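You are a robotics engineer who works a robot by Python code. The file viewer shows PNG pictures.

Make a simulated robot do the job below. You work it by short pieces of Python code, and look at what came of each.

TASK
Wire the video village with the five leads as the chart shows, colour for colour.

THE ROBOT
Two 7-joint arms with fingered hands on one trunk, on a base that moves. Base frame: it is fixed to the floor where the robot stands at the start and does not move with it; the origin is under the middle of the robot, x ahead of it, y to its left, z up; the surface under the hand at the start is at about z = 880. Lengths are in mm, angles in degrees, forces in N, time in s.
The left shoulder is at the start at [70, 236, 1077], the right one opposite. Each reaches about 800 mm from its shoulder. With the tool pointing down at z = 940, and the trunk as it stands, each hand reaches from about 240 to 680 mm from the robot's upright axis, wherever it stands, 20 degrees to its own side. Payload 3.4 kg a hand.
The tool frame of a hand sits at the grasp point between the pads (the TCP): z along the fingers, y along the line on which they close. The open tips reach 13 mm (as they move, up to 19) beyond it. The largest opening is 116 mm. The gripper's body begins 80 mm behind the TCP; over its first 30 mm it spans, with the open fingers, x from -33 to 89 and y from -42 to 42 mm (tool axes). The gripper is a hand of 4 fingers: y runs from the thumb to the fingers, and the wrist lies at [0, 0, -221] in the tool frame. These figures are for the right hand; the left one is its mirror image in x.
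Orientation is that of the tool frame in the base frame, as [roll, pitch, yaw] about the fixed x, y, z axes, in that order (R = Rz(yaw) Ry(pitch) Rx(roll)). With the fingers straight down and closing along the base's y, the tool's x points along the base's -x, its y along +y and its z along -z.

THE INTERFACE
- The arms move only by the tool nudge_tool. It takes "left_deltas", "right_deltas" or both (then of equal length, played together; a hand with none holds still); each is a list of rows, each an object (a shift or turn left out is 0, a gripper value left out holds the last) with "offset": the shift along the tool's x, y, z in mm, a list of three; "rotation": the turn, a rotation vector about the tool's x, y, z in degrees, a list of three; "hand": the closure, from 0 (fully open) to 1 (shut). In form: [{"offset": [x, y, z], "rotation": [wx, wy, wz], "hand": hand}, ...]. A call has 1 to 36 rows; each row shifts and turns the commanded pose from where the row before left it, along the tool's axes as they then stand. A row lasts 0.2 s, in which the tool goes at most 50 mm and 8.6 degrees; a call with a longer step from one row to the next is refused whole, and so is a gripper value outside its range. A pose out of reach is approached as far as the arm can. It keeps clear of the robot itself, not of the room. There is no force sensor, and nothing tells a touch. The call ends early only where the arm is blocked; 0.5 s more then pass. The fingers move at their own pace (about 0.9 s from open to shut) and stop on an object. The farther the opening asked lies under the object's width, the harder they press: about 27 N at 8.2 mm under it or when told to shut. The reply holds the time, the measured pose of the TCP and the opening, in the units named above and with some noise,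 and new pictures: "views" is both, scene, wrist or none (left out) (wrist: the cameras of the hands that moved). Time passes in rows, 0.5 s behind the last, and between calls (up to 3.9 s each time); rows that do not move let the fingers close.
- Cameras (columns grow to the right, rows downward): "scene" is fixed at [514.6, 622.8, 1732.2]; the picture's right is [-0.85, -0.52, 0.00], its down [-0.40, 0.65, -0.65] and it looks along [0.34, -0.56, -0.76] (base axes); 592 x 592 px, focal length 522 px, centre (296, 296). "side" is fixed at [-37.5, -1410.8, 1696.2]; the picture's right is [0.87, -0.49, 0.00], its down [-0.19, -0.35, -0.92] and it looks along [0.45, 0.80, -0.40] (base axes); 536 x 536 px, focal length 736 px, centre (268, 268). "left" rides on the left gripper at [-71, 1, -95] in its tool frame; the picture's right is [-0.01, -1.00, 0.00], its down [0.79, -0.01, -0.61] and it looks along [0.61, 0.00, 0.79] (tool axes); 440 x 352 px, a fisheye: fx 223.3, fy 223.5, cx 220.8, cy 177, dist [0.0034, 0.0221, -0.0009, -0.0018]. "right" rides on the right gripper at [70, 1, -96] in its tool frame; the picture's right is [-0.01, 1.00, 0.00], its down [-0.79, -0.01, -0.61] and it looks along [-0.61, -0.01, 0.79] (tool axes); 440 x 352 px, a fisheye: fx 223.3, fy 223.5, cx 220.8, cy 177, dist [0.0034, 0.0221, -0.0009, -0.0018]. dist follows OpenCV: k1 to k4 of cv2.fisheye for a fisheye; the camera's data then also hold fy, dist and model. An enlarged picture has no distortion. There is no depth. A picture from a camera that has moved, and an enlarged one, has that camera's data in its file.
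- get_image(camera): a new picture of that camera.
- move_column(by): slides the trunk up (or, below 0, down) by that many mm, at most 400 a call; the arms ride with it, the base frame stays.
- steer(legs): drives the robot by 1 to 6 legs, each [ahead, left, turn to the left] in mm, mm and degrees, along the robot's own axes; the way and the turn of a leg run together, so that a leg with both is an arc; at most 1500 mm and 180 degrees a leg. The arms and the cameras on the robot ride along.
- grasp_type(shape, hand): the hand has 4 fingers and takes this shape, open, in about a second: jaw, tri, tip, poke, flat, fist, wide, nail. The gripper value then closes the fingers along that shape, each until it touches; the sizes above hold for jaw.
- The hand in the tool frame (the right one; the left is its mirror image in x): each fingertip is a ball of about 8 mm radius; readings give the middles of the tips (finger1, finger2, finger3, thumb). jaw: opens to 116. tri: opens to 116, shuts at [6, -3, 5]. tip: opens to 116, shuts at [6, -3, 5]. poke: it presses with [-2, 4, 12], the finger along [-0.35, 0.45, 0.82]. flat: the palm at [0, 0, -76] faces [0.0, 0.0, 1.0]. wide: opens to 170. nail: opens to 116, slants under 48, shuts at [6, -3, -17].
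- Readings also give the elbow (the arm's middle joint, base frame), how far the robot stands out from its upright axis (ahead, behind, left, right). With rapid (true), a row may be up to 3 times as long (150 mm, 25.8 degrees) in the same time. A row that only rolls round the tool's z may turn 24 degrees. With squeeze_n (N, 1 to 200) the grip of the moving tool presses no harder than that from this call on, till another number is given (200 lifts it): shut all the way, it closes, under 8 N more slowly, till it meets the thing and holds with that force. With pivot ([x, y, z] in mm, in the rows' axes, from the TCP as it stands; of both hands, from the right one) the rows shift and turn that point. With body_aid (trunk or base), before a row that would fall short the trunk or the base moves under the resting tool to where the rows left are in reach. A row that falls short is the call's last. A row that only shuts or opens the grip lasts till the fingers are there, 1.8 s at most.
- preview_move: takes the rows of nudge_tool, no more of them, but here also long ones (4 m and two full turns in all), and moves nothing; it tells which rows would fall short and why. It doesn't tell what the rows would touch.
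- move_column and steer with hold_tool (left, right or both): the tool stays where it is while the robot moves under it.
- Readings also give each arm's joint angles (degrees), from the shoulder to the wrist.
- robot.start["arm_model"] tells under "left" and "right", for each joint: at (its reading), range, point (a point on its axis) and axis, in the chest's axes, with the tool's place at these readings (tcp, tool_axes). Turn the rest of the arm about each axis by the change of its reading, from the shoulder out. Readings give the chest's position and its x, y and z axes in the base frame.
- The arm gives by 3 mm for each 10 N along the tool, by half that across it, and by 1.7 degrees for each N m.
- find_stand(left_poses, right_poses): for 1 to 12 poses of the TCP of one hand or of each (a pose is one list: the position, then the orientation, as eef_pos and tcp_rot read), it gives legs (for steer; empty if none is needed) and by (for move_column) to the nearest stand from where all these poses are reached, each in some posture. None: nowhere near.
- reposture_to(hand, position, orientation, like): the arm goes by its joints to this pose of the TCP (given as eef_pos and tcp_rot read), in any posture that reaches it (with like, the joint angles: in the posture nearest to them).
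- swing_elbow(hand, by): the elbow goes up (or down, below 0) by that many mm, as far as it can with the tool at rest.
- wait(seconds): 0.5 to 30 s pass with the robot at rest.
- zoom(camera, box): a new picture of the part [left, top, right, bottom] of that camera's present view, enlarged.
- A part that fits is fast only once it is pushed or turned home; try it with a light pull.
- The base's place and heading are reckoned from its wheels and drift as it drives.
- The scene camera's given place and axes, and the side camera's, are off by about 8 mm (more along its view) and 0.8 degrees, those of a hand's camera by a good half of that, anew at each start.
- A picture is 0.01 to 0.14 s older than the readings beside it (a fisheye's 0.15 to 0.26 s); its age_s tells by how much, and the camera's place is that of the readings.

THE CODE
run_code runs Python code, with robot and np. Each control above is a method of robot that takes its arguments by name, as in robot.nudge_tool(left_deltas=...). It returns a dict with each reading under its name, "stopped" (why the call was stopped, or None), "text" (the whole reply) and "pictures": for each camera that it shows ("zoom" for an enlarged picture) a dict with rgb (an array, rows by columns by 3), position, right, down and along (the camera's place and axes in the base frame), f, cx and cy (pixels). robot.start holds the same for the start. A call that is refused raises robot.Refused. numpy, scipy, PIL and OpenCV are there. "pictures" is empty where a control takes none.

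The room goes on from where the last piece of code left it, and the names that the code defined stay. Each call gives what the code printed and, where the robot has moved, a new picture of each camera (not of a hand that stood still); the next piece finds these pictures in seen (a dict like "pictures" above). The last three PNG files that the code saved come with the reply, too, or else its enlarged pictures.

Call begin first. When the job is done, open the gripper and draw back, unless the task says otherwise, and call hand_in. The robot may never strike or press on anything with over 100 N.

Request:
begin()

```text
The code runs in /workdir/runs/start0.
time_s: 0.0
left_eef_pos: [479.9, 266.8, 1226.9]
left_tcp_rot: [-180.0, 0.0, -179.9]
left_opening: 115.9
left_shape: jaw
left_fingertips: [[-19.3, 66.7, 6.0], [19.2, 65.7, 5.1], [18.6, -66.3, 5.1], [-19.0, -65.9, 5.1]]
left_joint angles: [151.4, 20.5, -139.4, 48.2, -37.1, 115.1, -75.8]
left_elbow: [215.3, 313.5, 1298.8]
right_eef_pos: [534.7, -196.3, 1151.0]
right_tcp_rot: [-180.0, 0.0, 180.0]
right_opening: 116.2
right_shape: jaw
right_fingertips: [[19.5, 66.3, 5.0], [-18.8, 66.4, 4.6], [-18.8, -66.2, 4.4], [19.5, -65.1, 4.9]]
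right_joint angles: [127.0, 21.3, -99.9, 49.0, -65.7, 115.2, 120.1]
right_elbow: [287.1, -308.1, 1230.7]
trunk travel left (down, up): [-584.0, 356.0]
robot x, y, heading: [-1.3, -1.5, -0.1]
stands out: [584.0, 263.0, 386.0, 377.0]
chest position: [3.3, 0.9, 1077.5]
chest axes: [[1.0, 0.0, -0.003], [0.0, 1.0, -0.0001], [0.003, 0.0001, 1.0]]
at 0 s; pictures: scene, right, left, side
```

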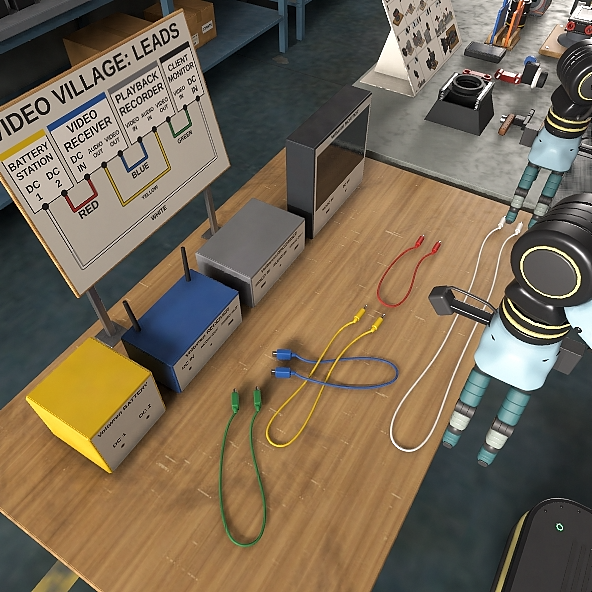

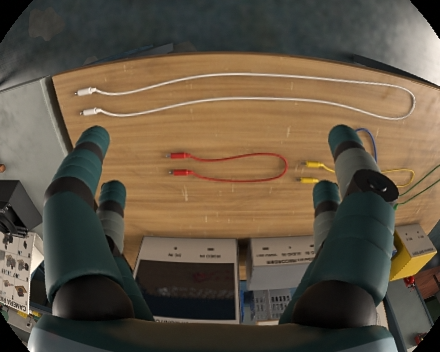

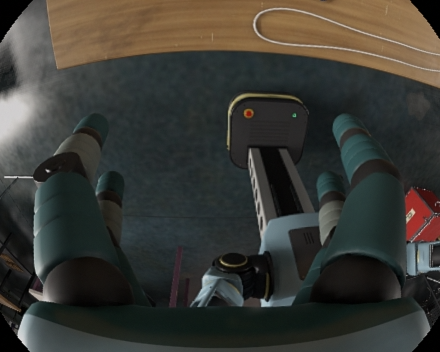

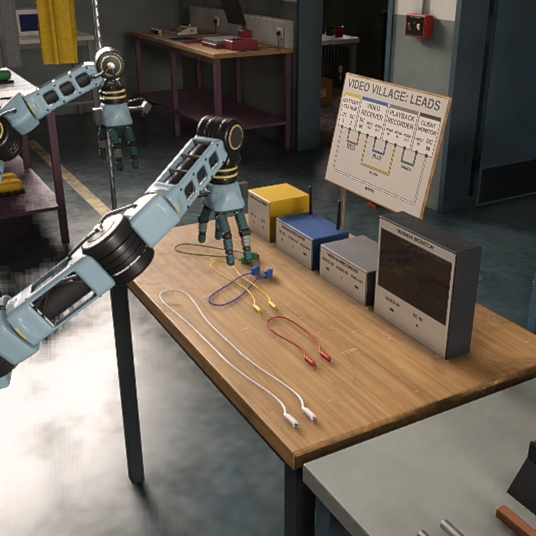

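```python
import numpy as np, json
from PIL import Image
print(robot.start.keys())
print(json.dumps(robot.start['arm_model']))
for k,v in robot.start['pictures'].items():
    print(k,{a:b for a,b in v.items() if a!='rgb'})
r=robot.zoom(camera='scene',box=[0,30,240,270])
r=robot.zoom(camera='scene',box=[60,330,210,480])
r=robot.zoom(camera='side',box=[315,65,460,210])
```

```text
dict_keys(['stopped', 'text', 'time_s', 'left_eef_pos', 'left_tcp_rot', 'left_opening', 'left_shape', 'left_fingertips', 'left_joint angles', 'left_elbow', 'right_eef_pos', 'right_tcp_rot', 'right_opening', 'right_shape', 'right_fingertips', 'right_joint angles', 'right_elbow', 'trunk travel left (down, up)', 'robot x, y, heading', 'stands out', 'chest position', 'chest axes', 'pictures', 'arm_model'])
{"left": {"at": [151.43, 20.45, -139.37, 48.16, -37.11, 115.09, -75.79], "range": [[-66.0, 170.0], [-23.0, 147.0], [-147.0, 147.0], [2.0, 144.0], [-164.0, 164.0], [-115.0, 115.0], [-172.0, 172.0]], "point": [[66.8, 169.0, 0.3], [66.8, 235.9, 0.3], [103.4, 264.6, 68.0], [210.9, 314.0, 221.1], [290.6, 311.6, 283.6], [471.2, 265.9, 372.3], [471.6, 265.9, 317.3]], "axis": [[0.0, -1.0, -0.0001], [-0.8797, -0.0001, 0.4756], [-0.4456, -0.3493, -0.8242], [0.4467, 0.7112, -0.5429], [-0.8752, 0.2215, -0.43], [0.2442, 0.9697, 0.0023], [-0.007, -0.0006, 1.0]], "slides": [false, false, false, false, false, false, false], "tcp": [472.8, 266.0, 150.9], "tool_axes": [[-1.0, -0.0013, -0.007], [-0.0013, 1.0, 0.0006], [0.007, 0.0006, -1.0]]}, "right": {"at": [127.03, 21.3, -99.91, 49.01, -65.74, 115.17, 120.15], "range": [[-66.0, 170.0], [-23.0, 147.0], [-147.0, 147.0], [2.0, 144.0], [-164.0, 164.0], [-115.0, 115.0], [-172.0, 172.0]], "point": [[66.8, -169.3, 0.3], [66.8, -236.2, 0.3], [127.7, -266.1, 46.5], [280.9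, -309.3, 156.6], [365.5, -290.3, 209.0], [526.5, -196.5, 297.6], [526.8, -196.5, 242.6]], "axis": [[0.0, -1.0, -0.0001], [0.6046, 0.0001, -0.7965], [0.7421, -0.3633, 0.5633], [-0.5458, 0.1603, 0.8224], [0.7804, 0.4545, 0.4294], [-0.5023, 0.8647, -0.0023], [0.005, 0.0003, -1.0]], "slides": [false, false, false, false, false, false, false], "tcp": [527.6, -196.4, 76.2], "tool_axes": [[-1.0, -0.0001, -0.005], [-0.0001, 1.0, 0.0003], [0.005, 0.0003, -1.0]]}}
scene {'position': array([ 514.6,  622.8, 1732.2]), 'right': array([-0.853, -0.522,  0.   ]), 'down': array([-0.3962,  0.6475, -0.651 ]), 'along': array([ 0.3398, -0.5553, -0.7591]), 'f': 522.5, 'cx': 296.0, 'cy': 296.0, 'age_s': 0.024}
right {'position': array([ 465.7, -195.1, 1245.1]), 'right': array([1.06e-02, 1.00e+00, 8.00e-04]), 'down': array([ 0.7953, -0.0089,  0.6062]), 'along': array([ 0.6062, -0.0058, -0.7953]), 'f': 223.3, 'cx': 220.8, 'cy': 177.0, 'fy': 223.5, 'dist': array([ 0.0034,  0.0221, -0.0009, -0.0018]), 'model': 'fisheye', 'age_s': 0.218}
left {'position': array([ 550.9,  268. , 1320.6]), 'right': array([ 1.020e-02, -9.999e-01, -9.000e-04]), 'down': array([-0.7956, -0.0087,  0.6057]), 'along': array([-0.6057, -0.0054, -0.7956]), 'f': 223.3, 'cx': 220.8, 'cy': 177.0, 'fy': 223.5, 'dist': array([ 0.0034,  0.0221, -0.0009, -0.0018]), 'model': 'fisheye', 'age_s': 0.171}
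side {'position': array([  -37.5, -1410.8,  1696.2]), 'right': array([ 0.8737, -0.4864,  0.    ]), 'down': array([-0.1946, -0.3495, -0.9165]), 'along': array([ 0.4458,  0.8008, -0.4001]), 'f': 736.3, 'cx': 268.0, 'cy': 268.0, 'age_s': 0.03}
at 0 s; pictures: 002_zoom.png, 003_zoom.png, 004_zoom.png
```

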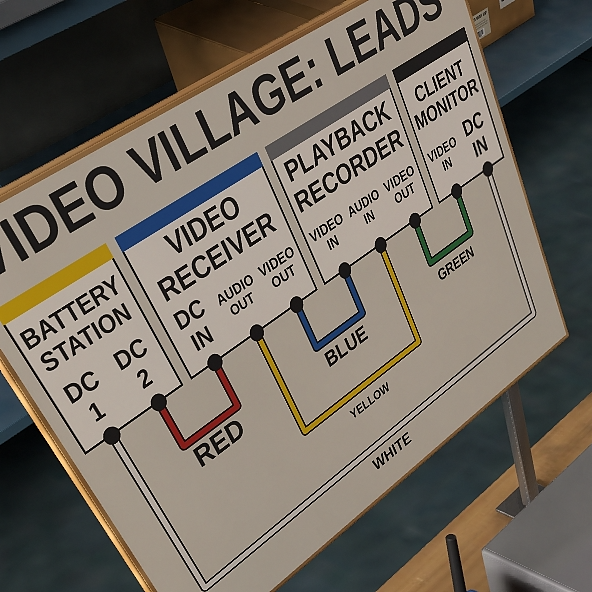

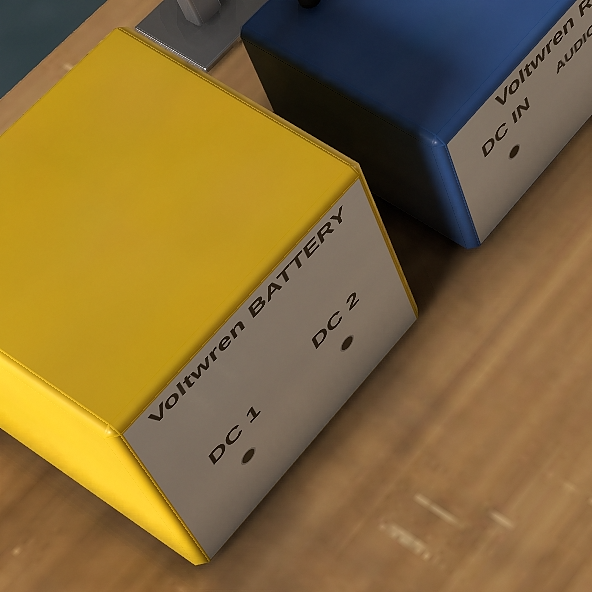

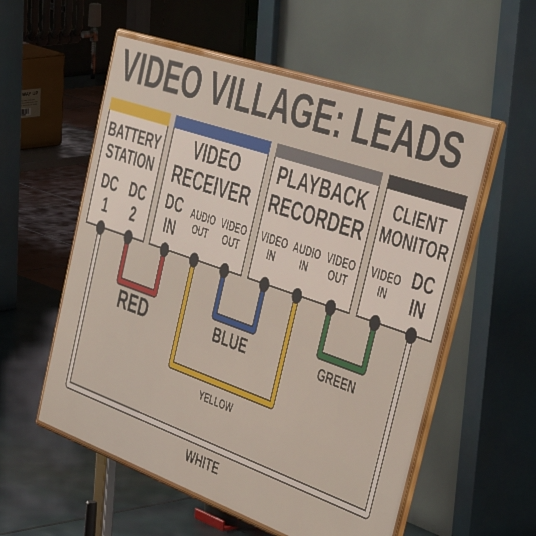

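```python
r=robot.zoom(camera='scene',box=[160,280,270,390])
r=robot.zoom(camera='scene',box=[225,205,335,315])
r=robot.zoom(camera='side',box=[240,170,400,330])
```

```text
at 0 s; pictures: 005_zoom.png, 006_zoom.png, 007_zoom.png
```

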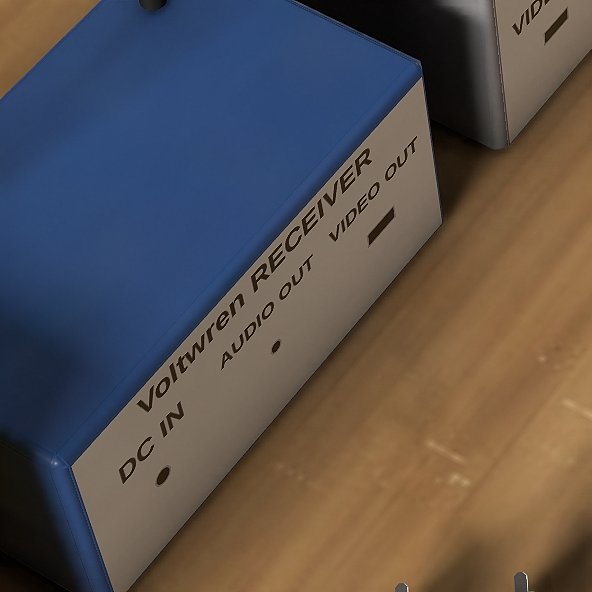

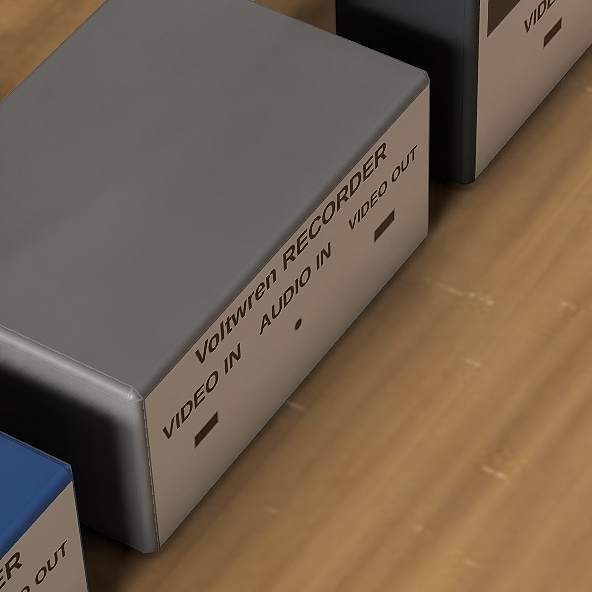

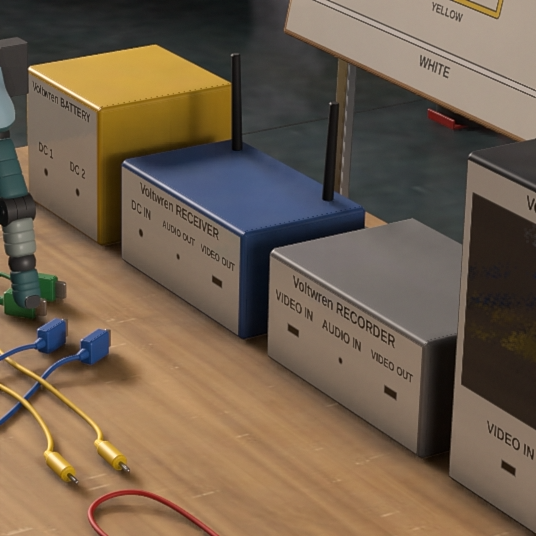

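```python
r=robot.zoom(camera='scene',box=[215,330,315,430])
r=robot.zoom(camera='scene',box=[340,225,450,335])
r=robot.zoom(camera='side',box=[240,330,350,440])
```

```text
at 0 s; pictures: 008_zoom.png, 009_zoom.png, 010_zoom.png
```

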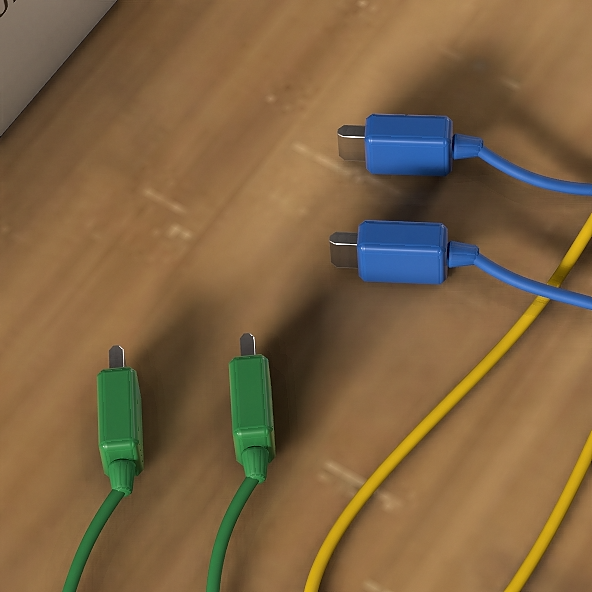

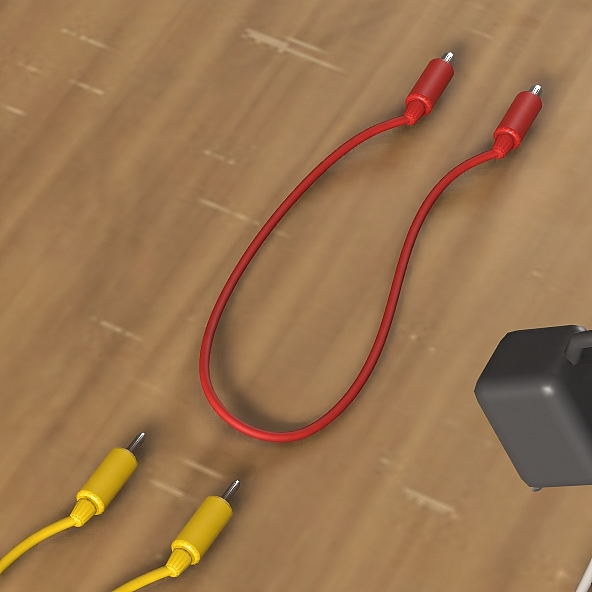

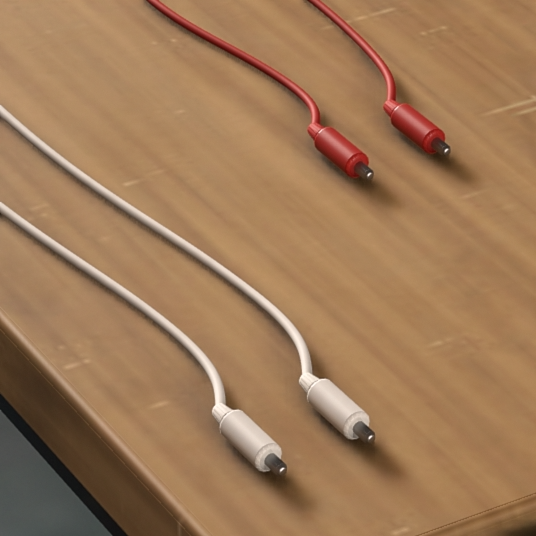

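```python
import cv2
from scipy.spatial.transform import Rotation as Rot
np.set_printoptions(precision=1,suppress=True)
def ray(p,u,v):
    if p.get('model')=='fisheye':
        x=(u-p['cx'])/p['f']; y=(v-p['cy'])/p['fy']
        td=np.hypot(x,y); k=p['dist']; t=td
        for i in range(20):
            t=t-(t*(1+k[0]*t**2+k[1]*t**4+k[2]*t**6+k[3]*t**8)-td)/(1+3*k[0]*t**2+5*k[1]*t**4+7*k[2]*t**6+9*k[3]*t**8)
        s=np.sin(t)/max(td,1e-9)
        d=p['right']*x*s+p['down']*y*s+p['along']*np.cos(t)
    else:
        d=p['right']*(u-p['cx'])/p['f']+p['down']*(v-p['cy'])/p.get('fy',p['f'])+p['along']
    return np.array(p['position'],float),d/np.linalg.norm(d)
def proj(p,X):
    d=np.array(X,float)-p['position']; x,y,z=d@p['right'],d@p['down'],d@p['along']
    if p.get('model')=='fisheye':
        r=np.hypot(x,y); t=np.arctan2(r,z); k=p['dist']
        td=t*(1+k[0]*t**2+k[1]*t**4+k[2]*t**6+k[3]*t**8)
        return np.array([p['cx']+p['f']*td*x/r,p['cy']+p['fy']*td*y/r])
    return np.array([p['cx']+p['f']*x/z,p['cy']+p.get('fy',p['f'])*y/z])
def onz(p,u,v,z=880):
    o,d=ray(p,u,v); return o+d*(z-o[2])/d[2]
def tri(rays):
    A=np.zeros((3,3));b=np.zeros(3)
    for o,d in rays:
        M=np.eye(3)-np.outer(d,d);A+=M;b+=M@o
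    X=np.linalg.solve(A,b)
    return X,[round(float(np.linalg.norm(np.cross(X-o,d))),2) for o,d in rays]
S=robot.start['pictures']['scene'];D=robot.start['pictures']['side'];R0=robot.start['pictures']['right']
def zz(box,u,v,n): return box[0]+u*(box[2]-box[0])/n, box[1]+v*(box[3]-box[1])/n
b1=[60,330,210,480];b2=[160,280,270,390];b3=[225,205,335,315];bs=[240,170,400,330]
pts={'DC1':(zz(b1,248,456,592),zz(bs,46,172,536)),'DC2':(zz(b1,347,343,592),zz(bs,78,192,536)),
'rxDC':(zz(b2,163,476,592),zz(bs,141,233,536)),'rxA':(zz(b2,276,347,592),zz(bs,178,257,536)),'rxV':(zz(b2,381,226,592),zz(bs,217,281,536)),
'rcVin':(zz(b3,206,428,592),zz(bs,293,330,536)),'rcA':(zz(b3,298,324,592),zz(bs,340,361,536)),'rcVout':(zz(b3,384,226,592),zz(bs,390,393,536)),'monV':(zz(b3,552,32,592),zz(bs,508,468,536))}
for k,(a,b) in pts.items(): print(k,tri([ray(S,*a),ray(D,*b)]))
for k,a in dict(g1=(235,401),g2=(257,398),b1=(284,354),b2=(283,373),y1=(360,315),y2=(378,323),r1=(420,241),r2=(437,247),w1=(501,222),w2=(518,229),gl=(243,545),bl=(397,372),yl=(275,445),rl=(390,306),wl=(405,450),tc=(100,590),te=(372,590),te2=(470,365)).items(): print(k,onz(S,*a,886))
for k,a in dict(r1=(180,173),r2=(178,156),w1=(90,111),w2=(85,91),y1=(310,180),y2=(314,165)).items(): print(k,onz(R0,*a,886))
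```

```text
DC1 (array([949.4, 454.7, 928.8]), [2.0, 2.0])
DC2 (array([949.5, 394.6, 928.9]), [2.12, 2.12])
rxDC (array([949.1, 281.6, 928.8]), [1.65, 1.65])
rxA (array([948.9, 219.5, 928.7]), [1.45, 1.45])
rxV (array([948.7, 157.6, 929.5]), [1.43, 1.43])
rcVin (array([948.3,  44.1, 930. ]), [0.78, 0.78])
rcA (array([948. , -21.1, 929.6]), [0.54, 0.54])
rcVout (array([947.8, -86.1, 929.7]), [0.45, 0.45])
monV (array([ 947.3, -226.5,  930.8]), [0.1, 0.1])
g1 [856.7 276.5 886. ]
g2 [826.  250.5 886. ]
b1 [835.6 143.  886. ]
b2 [814.1 180.5 886. ]
y1 [753.4 -21.2 886. ]
y2 [712.6 -21.7 886. ]
r1 [ 734. -293.  886.]
r2 [ 692.5 -294.7  886. ]
w1 [ 592.3 -458.   886. ]
w2 [ 549.9 -454.5  886. ]
gl [702.6 469.5 886. ]
bl [630.8  65.8 886. ]
yl [748.5 309.6 886. ]
rl [710.7 -75.6 886. ]
wl [554.7 201.6 886. ]
tc [843.1 626.4 886. ]
te [509.2 422.1 886. ]
te2 [518.  -21.7 886. ]
r1 [ 728.4 -279.9  886. ]
r2 [ 688.  -279.1  886. ]
w1 [ 582. -440.  886.]
w2 [ 542.3 -440.   886. ]
y1 [749.7  -5.2 886. ]
y2 [710.5  -5.5 886. ]
at 0 s; pictures: none, as the robot has not moved
```

```python
last=robot.start
def Rm(rpy): return Rot.from_euler('xyz',rpy,degrees=True).as_matrix()
def rpy(R): return Rot.from_matrix(R).as_euler('xyz',degrees=True)
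def pose(h,r=None):
    r=r or last
    return np.array(r[h+'_eef_pos'],float),Rm(r[h+'_tcp_rot'])
def show(h,r=None):
    r=r or last
    print(h,r[h+'_eef_pos'],r[h+'_tcp_rot'],'op',r[h+'_opening'],'J',r[h+'_joint angles'],'elb',r[h+'_elbow'],'stop',r['stopped'])
def N(h,rows,**kw):
    global last
    last=robot.nudge_tool(**{h+'_deltas':rows},**kw)
    if last['stopped']: print('STOP',last['stopped'])
    return last
def grip(h,v,**kw): return N(h,[{'hand':v}],**kw)
ims=[]
for sh in ['tri','tip','nail']:
    last=robot.grasp_type(shape=sh,hand='right')
    print(sh,last['right_fingertips'])
    for v in [0.5,0.75,0.88,1.0]:
        grip('right',v); print(v,last['right_opening'],last['right_fingertips'])
        if v==0.88:
            a=robot.get_image(camera='right')['pictures']['right']['rgb']
            b=robot.zoom(camera='side',box=[160,150,290,280])['pictures']['zoom']['rgb']
            ims.append(np.hstack([cv2.resize(a,(670,536)),b]))
    grip('right',0.0)
Image.fromarray(np.vstack(ims)).save('a.png')
print(last['text'])
```

```text
tri [[19.5, 66.3, 5.0], [-18.8, 66.4, 4.6], [-18.8, -66.2, 4.4], [19.5, -65.1, 4.9]]
0.5 57.3 [[19.3, 36.8, 3.4], [-18.4, 37.4, 3.8], [-18.6, -37.3, 3.8], [19.4, -37.0, 4.0]]
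0.75 30.1 [[19.3, 21.5, 4.2], [-19.5, 20.7, 3.8], [-18.7, -21.3, 3.7], [18.7, -23.5, 3.9]]
0.88 13.4 [[18.9, 13.4, 3.3], [-18.8, 14.8, 4.2], [-18.4, -15.1, 3.7], [18.8, -14.7, 5.1]]
1.0 0.0 [[19.3, 5.6, 5.2], [-18.7, 4.7, 4.7], [-19.2, -5.2, 4.3], [18.2, -3.1, 4.2]]
tip [[19.0, 66.1, 4.9], [-19.0, 65.2, 5.0], [-18.6, -64.1, 5.0], [18.7, -65.7, 4.4]]
0.5 58.7 [[19.2, 36.6, 5.2], [-19.1, 37.0, 4.4], [-19.3, -36.7, 4.7], [18.5, -36.8, 4.5]]
0.75 28.5 [[19.3, 21.6, 3.9], [-18.9, 22.2, 5.2], [-18.9, -21.7, 4.5], [19.0, -22.0, 5.1]]
0.88 14.8 [[18.4, 15.1, 3.7], [-19.1, 14.9, 5.1], [-19.2, -14.8, 5.0], [19.2, -14.8, 3.8]]
1.0 0.1 [[18.8, 5.3, 4.7], [-19.3, 5.1, 5.1], [-19.5, -4.8, 5.4], [18.8, -5.1, 2.9]]
nail [[18.9, 66.7, 4.4], [-19.1, 65.2, 5.0], [-19.2, -64.8, 4.8], [18.6, -65.5, 4.2]]
0.5 57.5 [[19.3, 34.3, -7.4], [-18.6, 33.9, -7.5], [-18.8, -34.0, -7.5], [18.5, -35.9, -8.5]]
0.75 29.5 [[19.2, 23.3, -16.4], [-19.6, 23.2, -18.2], [-19.0, -23.4, -17.6], [19.0, -22.4, -17.9]]
0.88 13.6 [[18.5, 14.1, -17.8], [-19.6, 14.3, -18.0], [-19.2, -13.8, -17.6], [19.2, -14.9, -17.7]]
1.0 0.3 [[18.3, 5.3, -18.6], [-19.1, 4.0, -18.0], [-18.2, -5.4, -19.2], [18.9, -4.8, -18.8]]
time_s: 22.9
left_eef_pos: [480.0, 266.5, 1227.2]
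left_tcp_rot: [-180.0, -0.1, -179.9]
left_opening: 115.9
left_shape: jaw
left_fingertips: [[-19.3, 66.7, 6.0], [19.2, 65.7, 5.1], [18.6, -66.3, 5.1], [-19.0, -65.9, 5.1]]
left_joint angles: [151.3, 20.3, -139.3, 47.9, -37.1, 115.2, -75.8]
left_elbow: [215.3, 313.5, 1298.8]
right_eef_pos: [533.8, -196.1, 1150.9]
right_tcp_rot: [-180.0, 0.0, 180.0]
right_opening: 115.9
right_shape: nail
right_fingertips: [[18.9, 64.8, 5.4], [-19.3, 66.1, 4.5], [-18.9, -65.9, 5.2], [19.9, -66.2, 4.9]]
right_joint angles: [127.1, 21.5, -99.8, 49.3, -65.7, 115.3, 120.3]
right_elbow: [286.2, -308.6, 1230.4]
right joints allow a turn about the tool's z of: [50.0, -290.0]
trunk travel left (down, up): [-584.0, 356.0]
robot x, y, heading: [-1.3, -1.5, -0.1]
stands out: [583.0, 263.0, 385.0, 378.0]
chest position: [3.3, 0.9, 1077.5]
chest axes: [[1.0, 0.0, -0.003], [0.0, 1.0, -0.0001], [0.003, 0.0001, 1.0]]
at 23 s; pictures: scene, side, a.png
```

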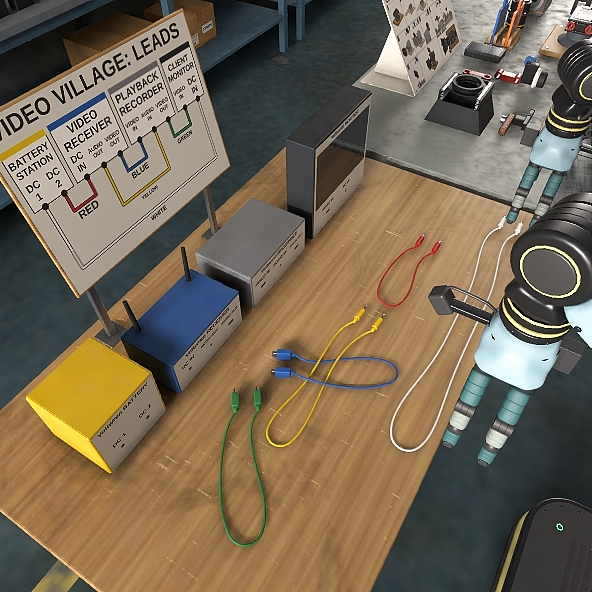

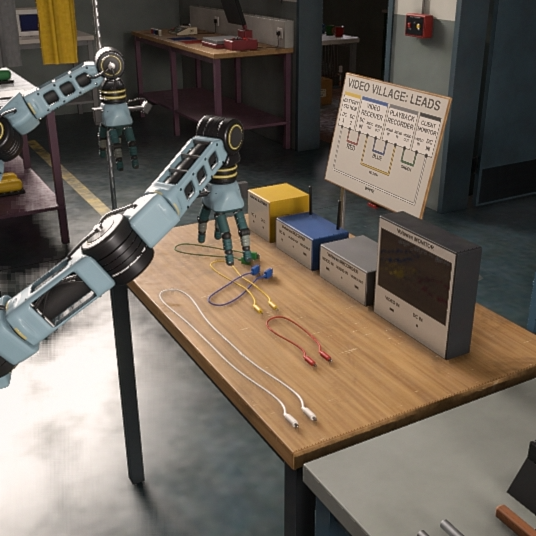

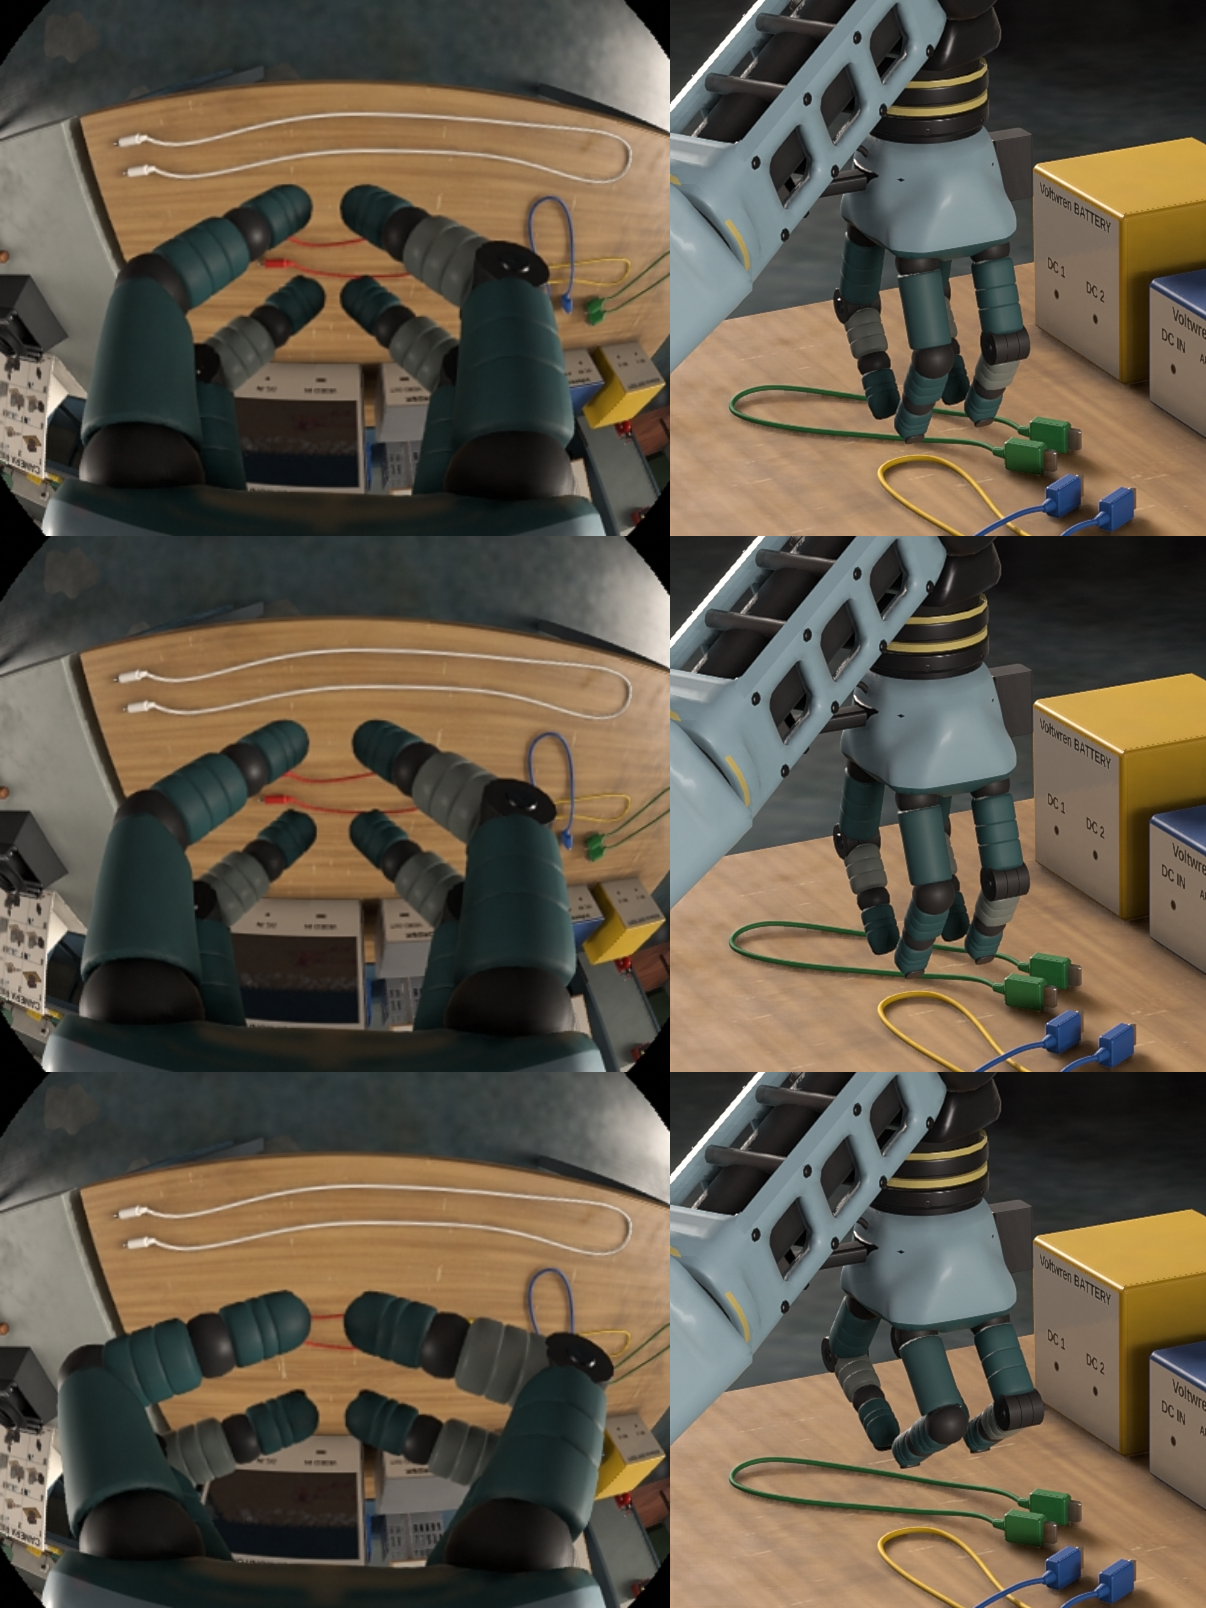

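```python
def onx(p,u,v,x=948):
    o,d=ray(p,u,v); return o+d*(x-o[0])/d[0]
print('monitor top',onx(S,314,150),onx(S,370,92),'bat top',onx(S,91,440),'rx top',onx(S,173,367),'rec',onx(S,252,279))
last=robot.grasp_type(shape='jaw',hand='right')
def rows_to(p0,R0,p1,R1,step=30,astep=6,rv=None,nmin=1):
    if rv is None: rv=Rot.from_matrix(R0.T@R1).as_rotvec(degrees=True)
    rv=np.array(rv,float)
    n=int(max(nmin,np.ceil(np.linalg.norm(p1-p0)/step),np.ceil(np.linalg.norm(rv)/astep)))
    rows=[];R=R0.copy()
    for i in range(n):
        rows.append({'offset':(R.T@(p1-p0)/n).tolist(),'rotation':(rv/n).tolist()})
        R=R@Rot.from_rotvec(rv/n,degrees=True).as_matrix()
    return rows
def play(h,rows,**kw):
    for i in range(0,len(rows),36):
        r=N(h,rows[i:i+36],**kw)
        if r['stopped']: break
    return r
def go(h,p1=None,R1=None,step=30,astep=6,rv=None,**kw):
    p0,R0=pose(h)
    p1=p0 if p1 is None else np.array(p1,float)
    R1=R0 if R1 is None else R1
    return play(h,rows_to(p0,R0,p1,R1,step,astep,rv),**kw)
def Rz(a): return Rot.from_euler('z',a,degrees=True).as_matrix()
def Ry(a): return Rot.from_euler('y',a,degrees=True).as_matrix()
def Rx(a): return Rot.from_euler('x',a,degrees=True).as_matrix()
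RN={'right':np.diag([-1.,1,-1]),'left':np.diag([1.,-1,-1])}  # camera on the robot's side, far pair ahead
def RD(h,az): return Rz(az)@RN[h]
last=robot.move_column(by=220); show('left');show('right')
go('right',[430,-250,1130],RD('right',0));show('right')
go('left',[430,250,1130]);show('left')
go('left',None,None,rv=[0,0,-180],astep=8);show('left')
print(last['text'])
```

```text
monitor top [ 948.  -153.4 1138.2] [ 948.  -400.2 1146.6] bat top [ 948.   490.9 1012.6] rx top [948.  316.1 977.6] rec [948.   79.3 978.8]
left [479.7, 266.3, 1445.0] [-180.0, -0.1, -179.9] op 115.9 J [151.3, 20.2, -139.4, 47.5, -37.0, 115.5, -76.0] elb [216.3, 309.9, 1517.8] stop None
right [532.8, -196.3, 1370.1] [-180.0, 0.0, 180.0] op 115.9 J [127.2, 21.4, -99.6, 49.1, -65.8, 115.6, 120.3] elb [283.6, -309.4, 1450.8] stop None
right [431.8, -250.0, 1128.9] [-180.0, 0.0, 180.0] op 115.9 J [118.3, 61.3, -112.8, 114.0, -77.0, 86.9, 139.7] elb [210.6, -463.9, 1358.9] stop None
left [429.5, 249.3, 1129.2] [-180.0, -0.1, -179.9] op 115.9 J [128.9, 58.9, -124.6, 114.7, -72.8, 82.2, -41.2] elb [206.2, 459.0, 1384.0] stop None
left [429.7, 250.6, 1128.8] [-179.9, -0.1, 0.3] op 115.9 J [127.3, 59.6, -122.9, 114.6, -73.7, 82.9, 138.9] elb [206.6, 462.0, 1380.2] stop None
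time_s: 39.0
left_eef_pos: [429.7, 250.6, 1128.8]
left_tcp_rot: [-179.9, -0.1, 0.3]
left_opening: 115.9
left_shape: jaw
left_fingertips: [[-19.3, 66.7, 6.0], [19.2, 65.7, 5.1], [18.6, -66.3, 5.1], [-19.0, -65.9, 5.1]]
left_joint angles: [127.3, 59.6, -122.9, 114.6, -73.7, 82.9, 138.9]
left_elbow: [206.6, 462.0, 1380.2]
right_eef_pos: [431.7, -249.5, 1129.4]
right_tcp_rot: [-180.0, 0.0, 180.0]
right_opening: 115.9
right_shape: jaw
right_fingertips: [[18.9, 64.8, 5.4], [-19.3, 66.1, 4.5], [-18.9, -65.9, 5.2], [19.9, -66.2, 4.9]]
right_joint angles: [118.4, 61.3, -112.7, 114.0, -76.9, 87.0, 139.7]
right_elbow: [212.6, -462.6, 1361.8]
left joints allow a turn about the tool's z of: [310.0, -40.0]
trunk travel left (down, up): [-804.0, 136.0]
robot x, y, heading: [-1.3, -1.5, -0.1]
stands out: [482.0, 263.0, 534.0, 535.0]
chest position: [3.2, -0.4, 1298.2]
chest axes: [[1.0, 0.0, -0.0024], [0.0, 1.0, 0.0], [0.0024, 0.0, 1.0]]
at 39 s; pictures: scene, right, left, side
```

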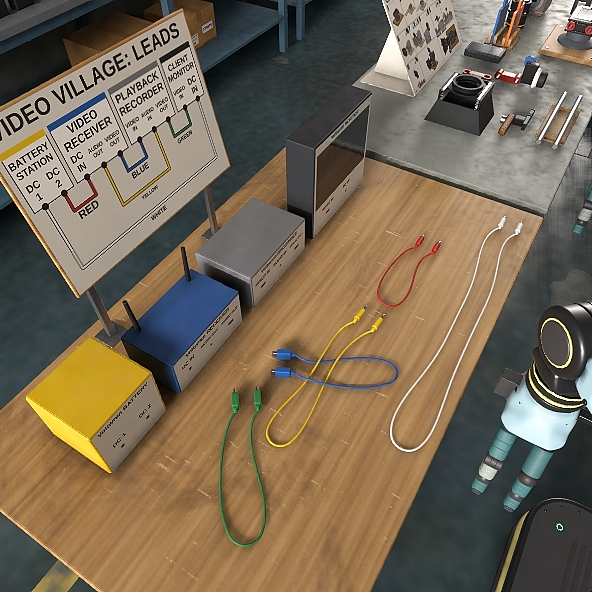

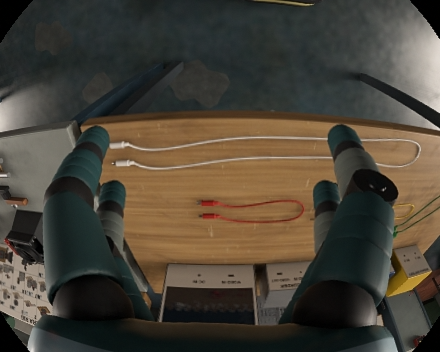

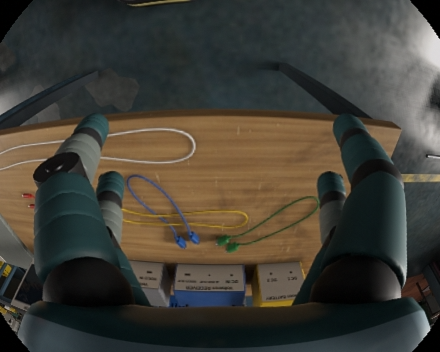

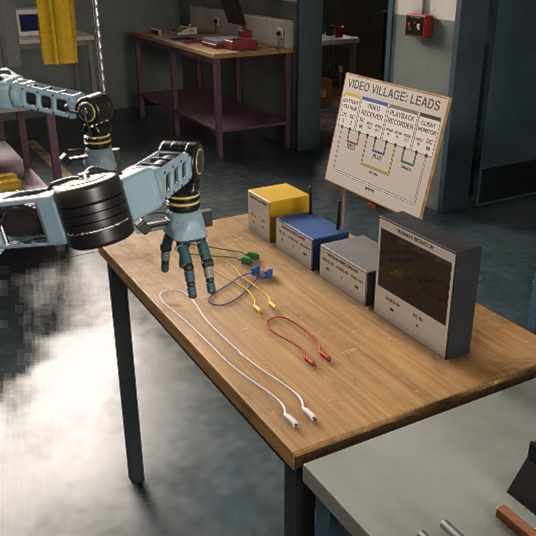

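```python
last=robot.steer(legs=[[200,0,0]]);print(last['text'])
def Z(cam,box):
    return robot.zoom(camera=cam,box=[float(b) for b in box])['pictures']['zoom']
def ZP(cam,X,half):
    p={'scene':S,'side':D}.get(cam)
    if p is None: p=robot.get_image(camera=cam)['pictures'][cam]
    u,v=proj(p,X); H,W=p['rgb'].shape[:2]
    hv=half*H/W
    u=min(max(u,half),W-half); v=min(max(v,hv),H-hv)
    return Z(cam,[u-half,v-hv,u+half,v+hv])
pl,_=pose('left');pr,_=pose('right')
za=ZP('scene',pl+[0,0,130],140);zb=ZP('side',pl+[0,0,130],60);zc=ZP('side',pr+[0,0,130],90)
```

```text
time_s: 40.7
left_eef_pos: [637.3, 251.6, 1128.7]
left_tcp_rot: [-179.8, 0.0, 0.3]
left_opening: 115.9
left_shape: jaw
left_fingertips: [[-19.3, 66.7, 6.0], [19.2, 65.7, 5.1], [18.6, -66.3, 5.1], [-19.0, -65.9, 5.1]]
left_joint angles: [127.6, 59.9, -122.9, 115.2, -73.7, 83.1, 139.2]
left_elbow: [408.9, 459.4, 1382.9]
right_eef_pos: [639.3, -248.9, 1127.8]
right_tcp_rot: [180.0, -0.3, 180.0]
right_opening: 115.9
right_shape: jaw
right_fingertips: [[18.9, 64.8, 5.4], [-19.3, 66.1, 4.5], [-18.9, -65.9, 5.2], [19.9, -66.2, 4.9]]
right_joint angles: [118.6, 61.7, -112.7, 114.7, -77.0, 87.1, 140.0]
right_elbow: [415.3, -463.6, 1363.2]
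trunk travel left (down, up): [-804.0, 136.0]
robot x, y, heading: [203.4, -2.3, 0.0]
stands out: [485.0, 263.0, 534.0, 536.0]
chest position: [214.2, 1.5, 1296.8]
chest axes: [[1.0, 0.0007, -0.0072], [-0.0007, 1.0, 0.0], [0.0072, 0.0, 1.0]]
at 41 s; pictures: scene, right, left, side, 043_zoom.png, 044_zoom.png, 045_zoom.png
```

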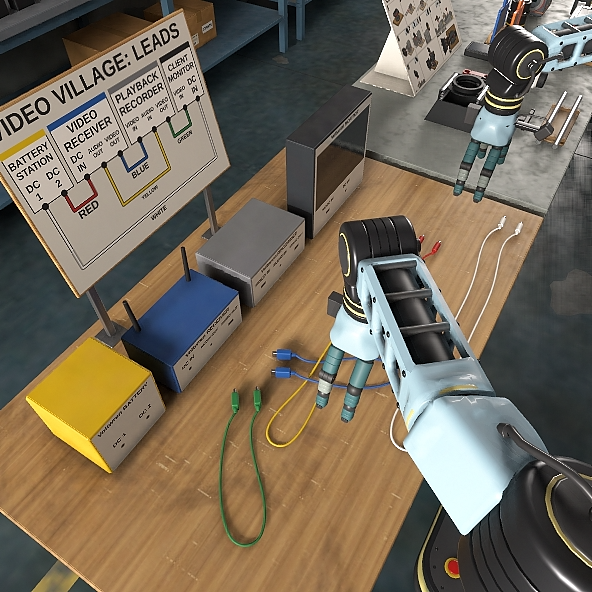

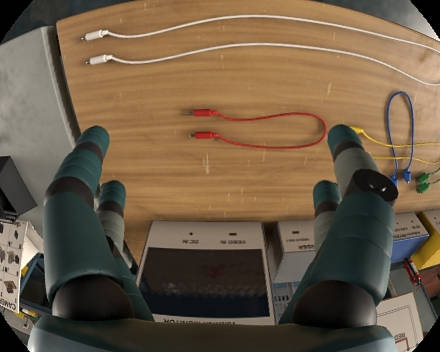

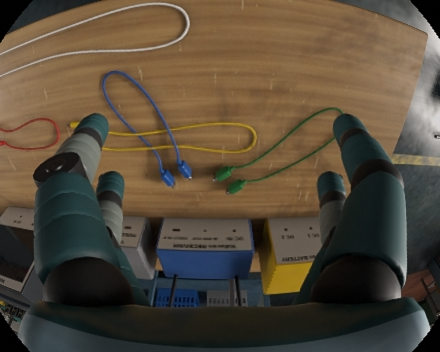

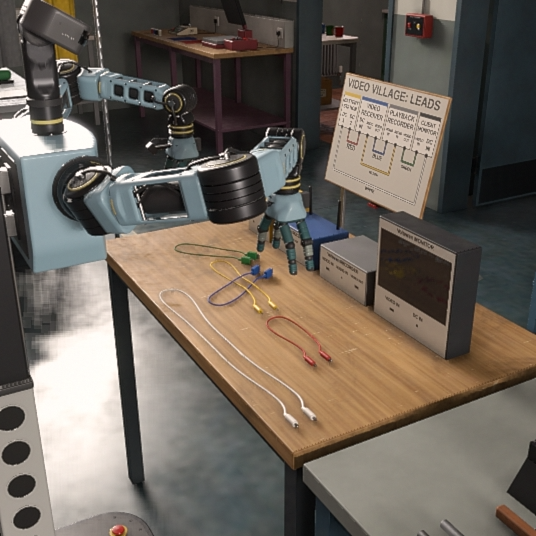

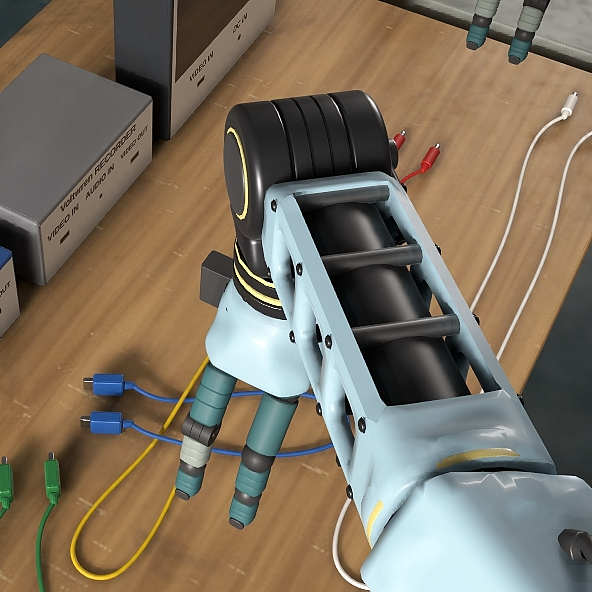

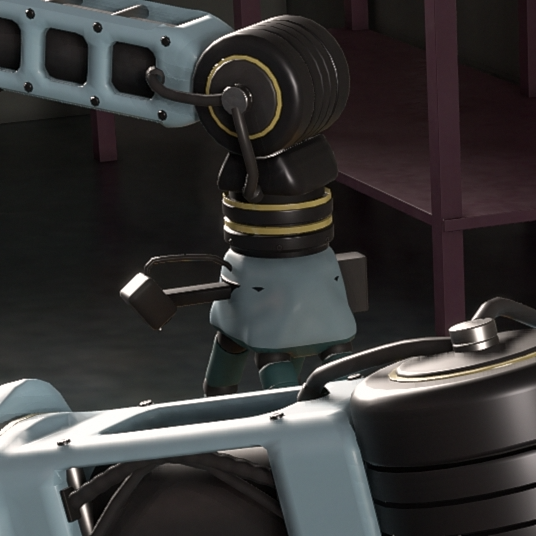

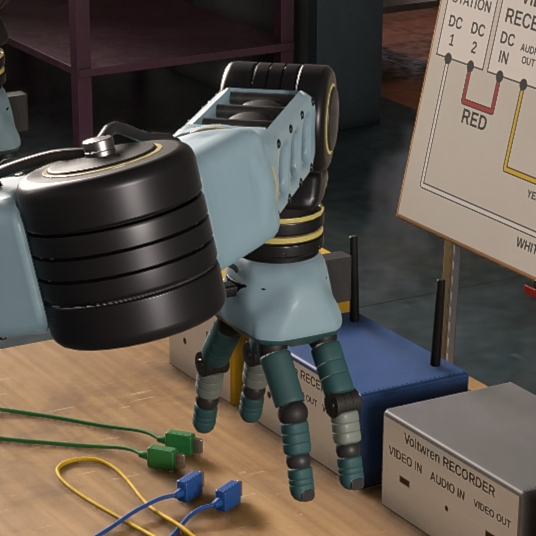

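```python
print(tri([ray(za,203,265),ray(zb,358,254)]), pose('left')[0])
go('left',[560,250,1129]);go('right',[560,-250,1129])
last=robot.steer(legs=[[130,0,0]]);print(last['robot x, y, heading'])
def RT(h,az,tilt): return Rz(az)@Ry(-tilt)@RN[h]   # tilt>0: fingers point forward-down
print(RT('left',0,40))
go('left',[800,160,1040],RT('left',0,20));show('left')
go('left',[870,160,975],RT('left',0,40));show('left')
def cam(h): return robot.get_image(camera=h)['pictures'][h]
c=cam('left');print(c['position'],c['along'])
z1=ZP('left',[948,158,930],40);z2=ZP('left',[948,250,930],70);z3=ZP('left',[948,44,930],40)
```

```text
(array([ 693.1,  257.5, 1258. ]), [1.08, 1.08]) [ 637.3  251.6 1128.7]
[334.9, -2.1, -0.1]
[[ 0.8  0.   0.6]
 [ 0.  -1.   0. ]
 [ 0.6  0.  -0.8]]
left [802.4, 160.3, 1042.3] [179.9, -19.5, 0.0] op 115.9 J [110.5, 47.0, -120.9, 121.7, -106.6, 64.2, 168.4] elb [601.5, 418.9, 1355.1] stop None
left [871.0, 159.5, 971.5] [-179.8, -40.1, -0.2] op 115.9 J [70.3, 48.8, -96.8, 114.0, -152.5, 65.6, 172.6] elb [593.2, 421.5, 1223.7] stop None
[756.1 160.5 998.9] [ 1.   0.  -0.2]
at 49 s; pictures: scene, right, left, side, 054_zoom.png, 056_zoom.png, 058_zoom.png
```

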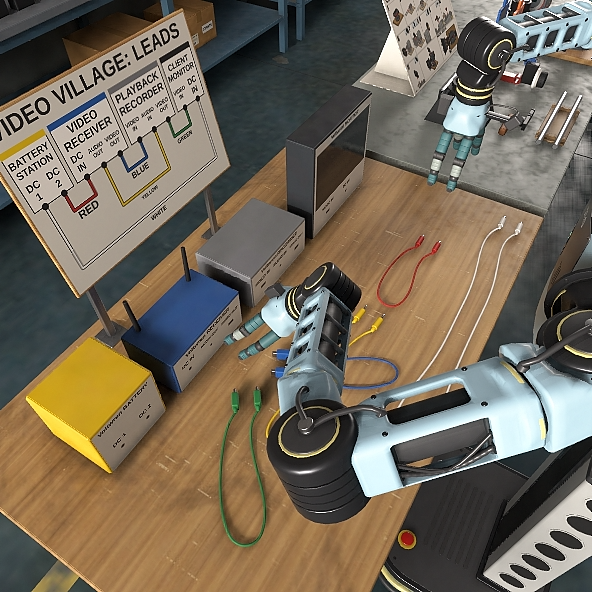

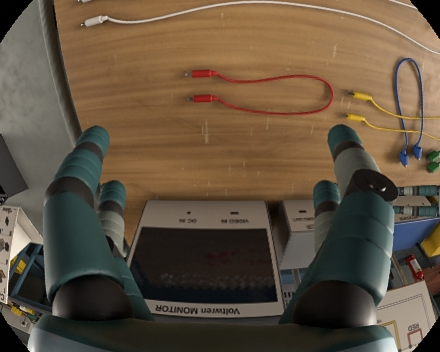

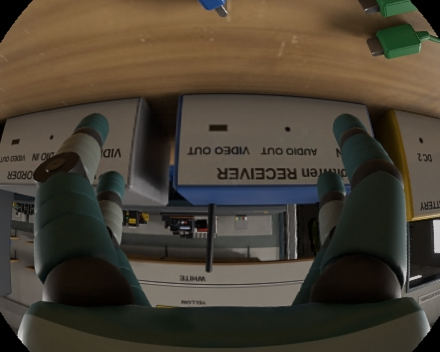

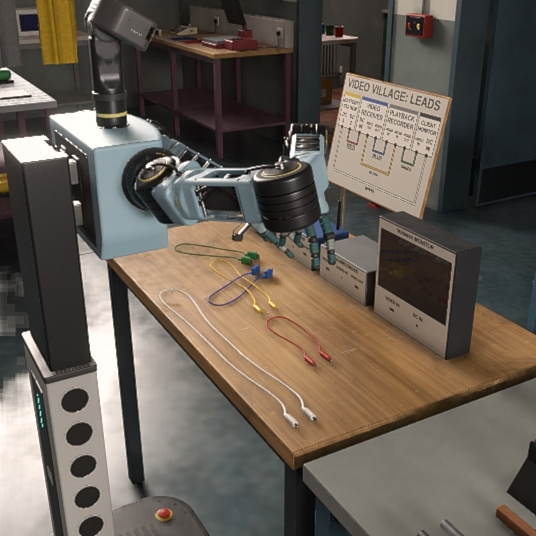

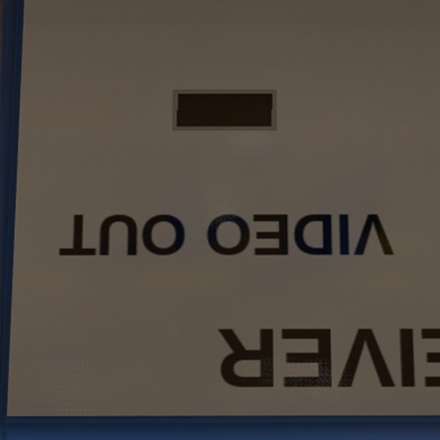

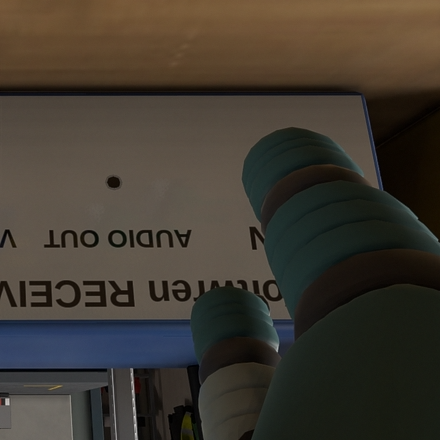

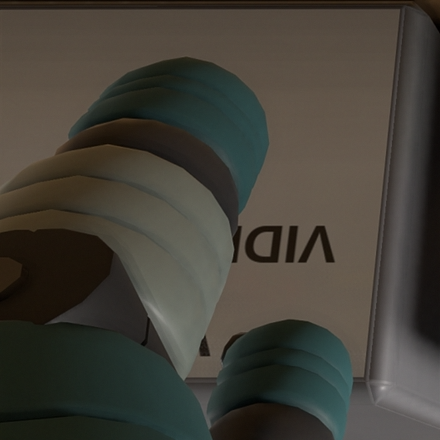

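```python
go('left',[905,160,960],RT('left',0,40));show('left')
def save(ims,name='a.png',sc=2,gain=1.0,flip=False):
    out=[]
    for im in ims:
        a=im['rgb'] if isinstance(im,dict) else im
        a=np.clip(a.astype(float)*gain,0,255).astype(np.uint8)
        if flip: a=a[::-1,::-1]
        out.append(cv2.resize(np.ascontiguousarray(a),None,fx=sc,fy=sc,interpolation=cv2.INTER_CUBIC))
    H=max(o.shape[0] for o in out)
    out=[np.pad(o,((0,H-o.shape[0]),(0,0),(0,0))) for o in out]
    Image.fromarray(np.hstack(out)).save(name)
z1=ZP('left',[948,158,930],20);z2=ZP('left',[948,220,930],20)
print({a:b for a,b in z1.items() if a!='rgb'})
save([z1,z2],gain=2.2,flip=True,sc=1.5)
z3=ZP('side',[850,270,890],22);z4=ZP('side',[830,160,890],22)
save([z3,z4],'b.png',sc=1.3,gain=1.3)
```

```text
left [906.3, 160.1, 961.1] [-179.8, -40.1, -0.2] op 115.9 J [69.8, 44.6, -95.5, 104.6, -150.5, 61.4, 169.0] elb [604.2, 405.4, 1219.7] stop None
{'position': array([790.1, 160.6, 987.7]), 'right': array([-0.,  1., -0.]), 'down': array([0.2, 0. , 1. ]), 'along': array([ 1. ,  0. , -0.2]), 'f': 1641.4, 'cx': 249.3, 'cy': 441.2, 'age_s': 0.183}
at 50 s; pictures: scene, left, side, a.png, b.png
```

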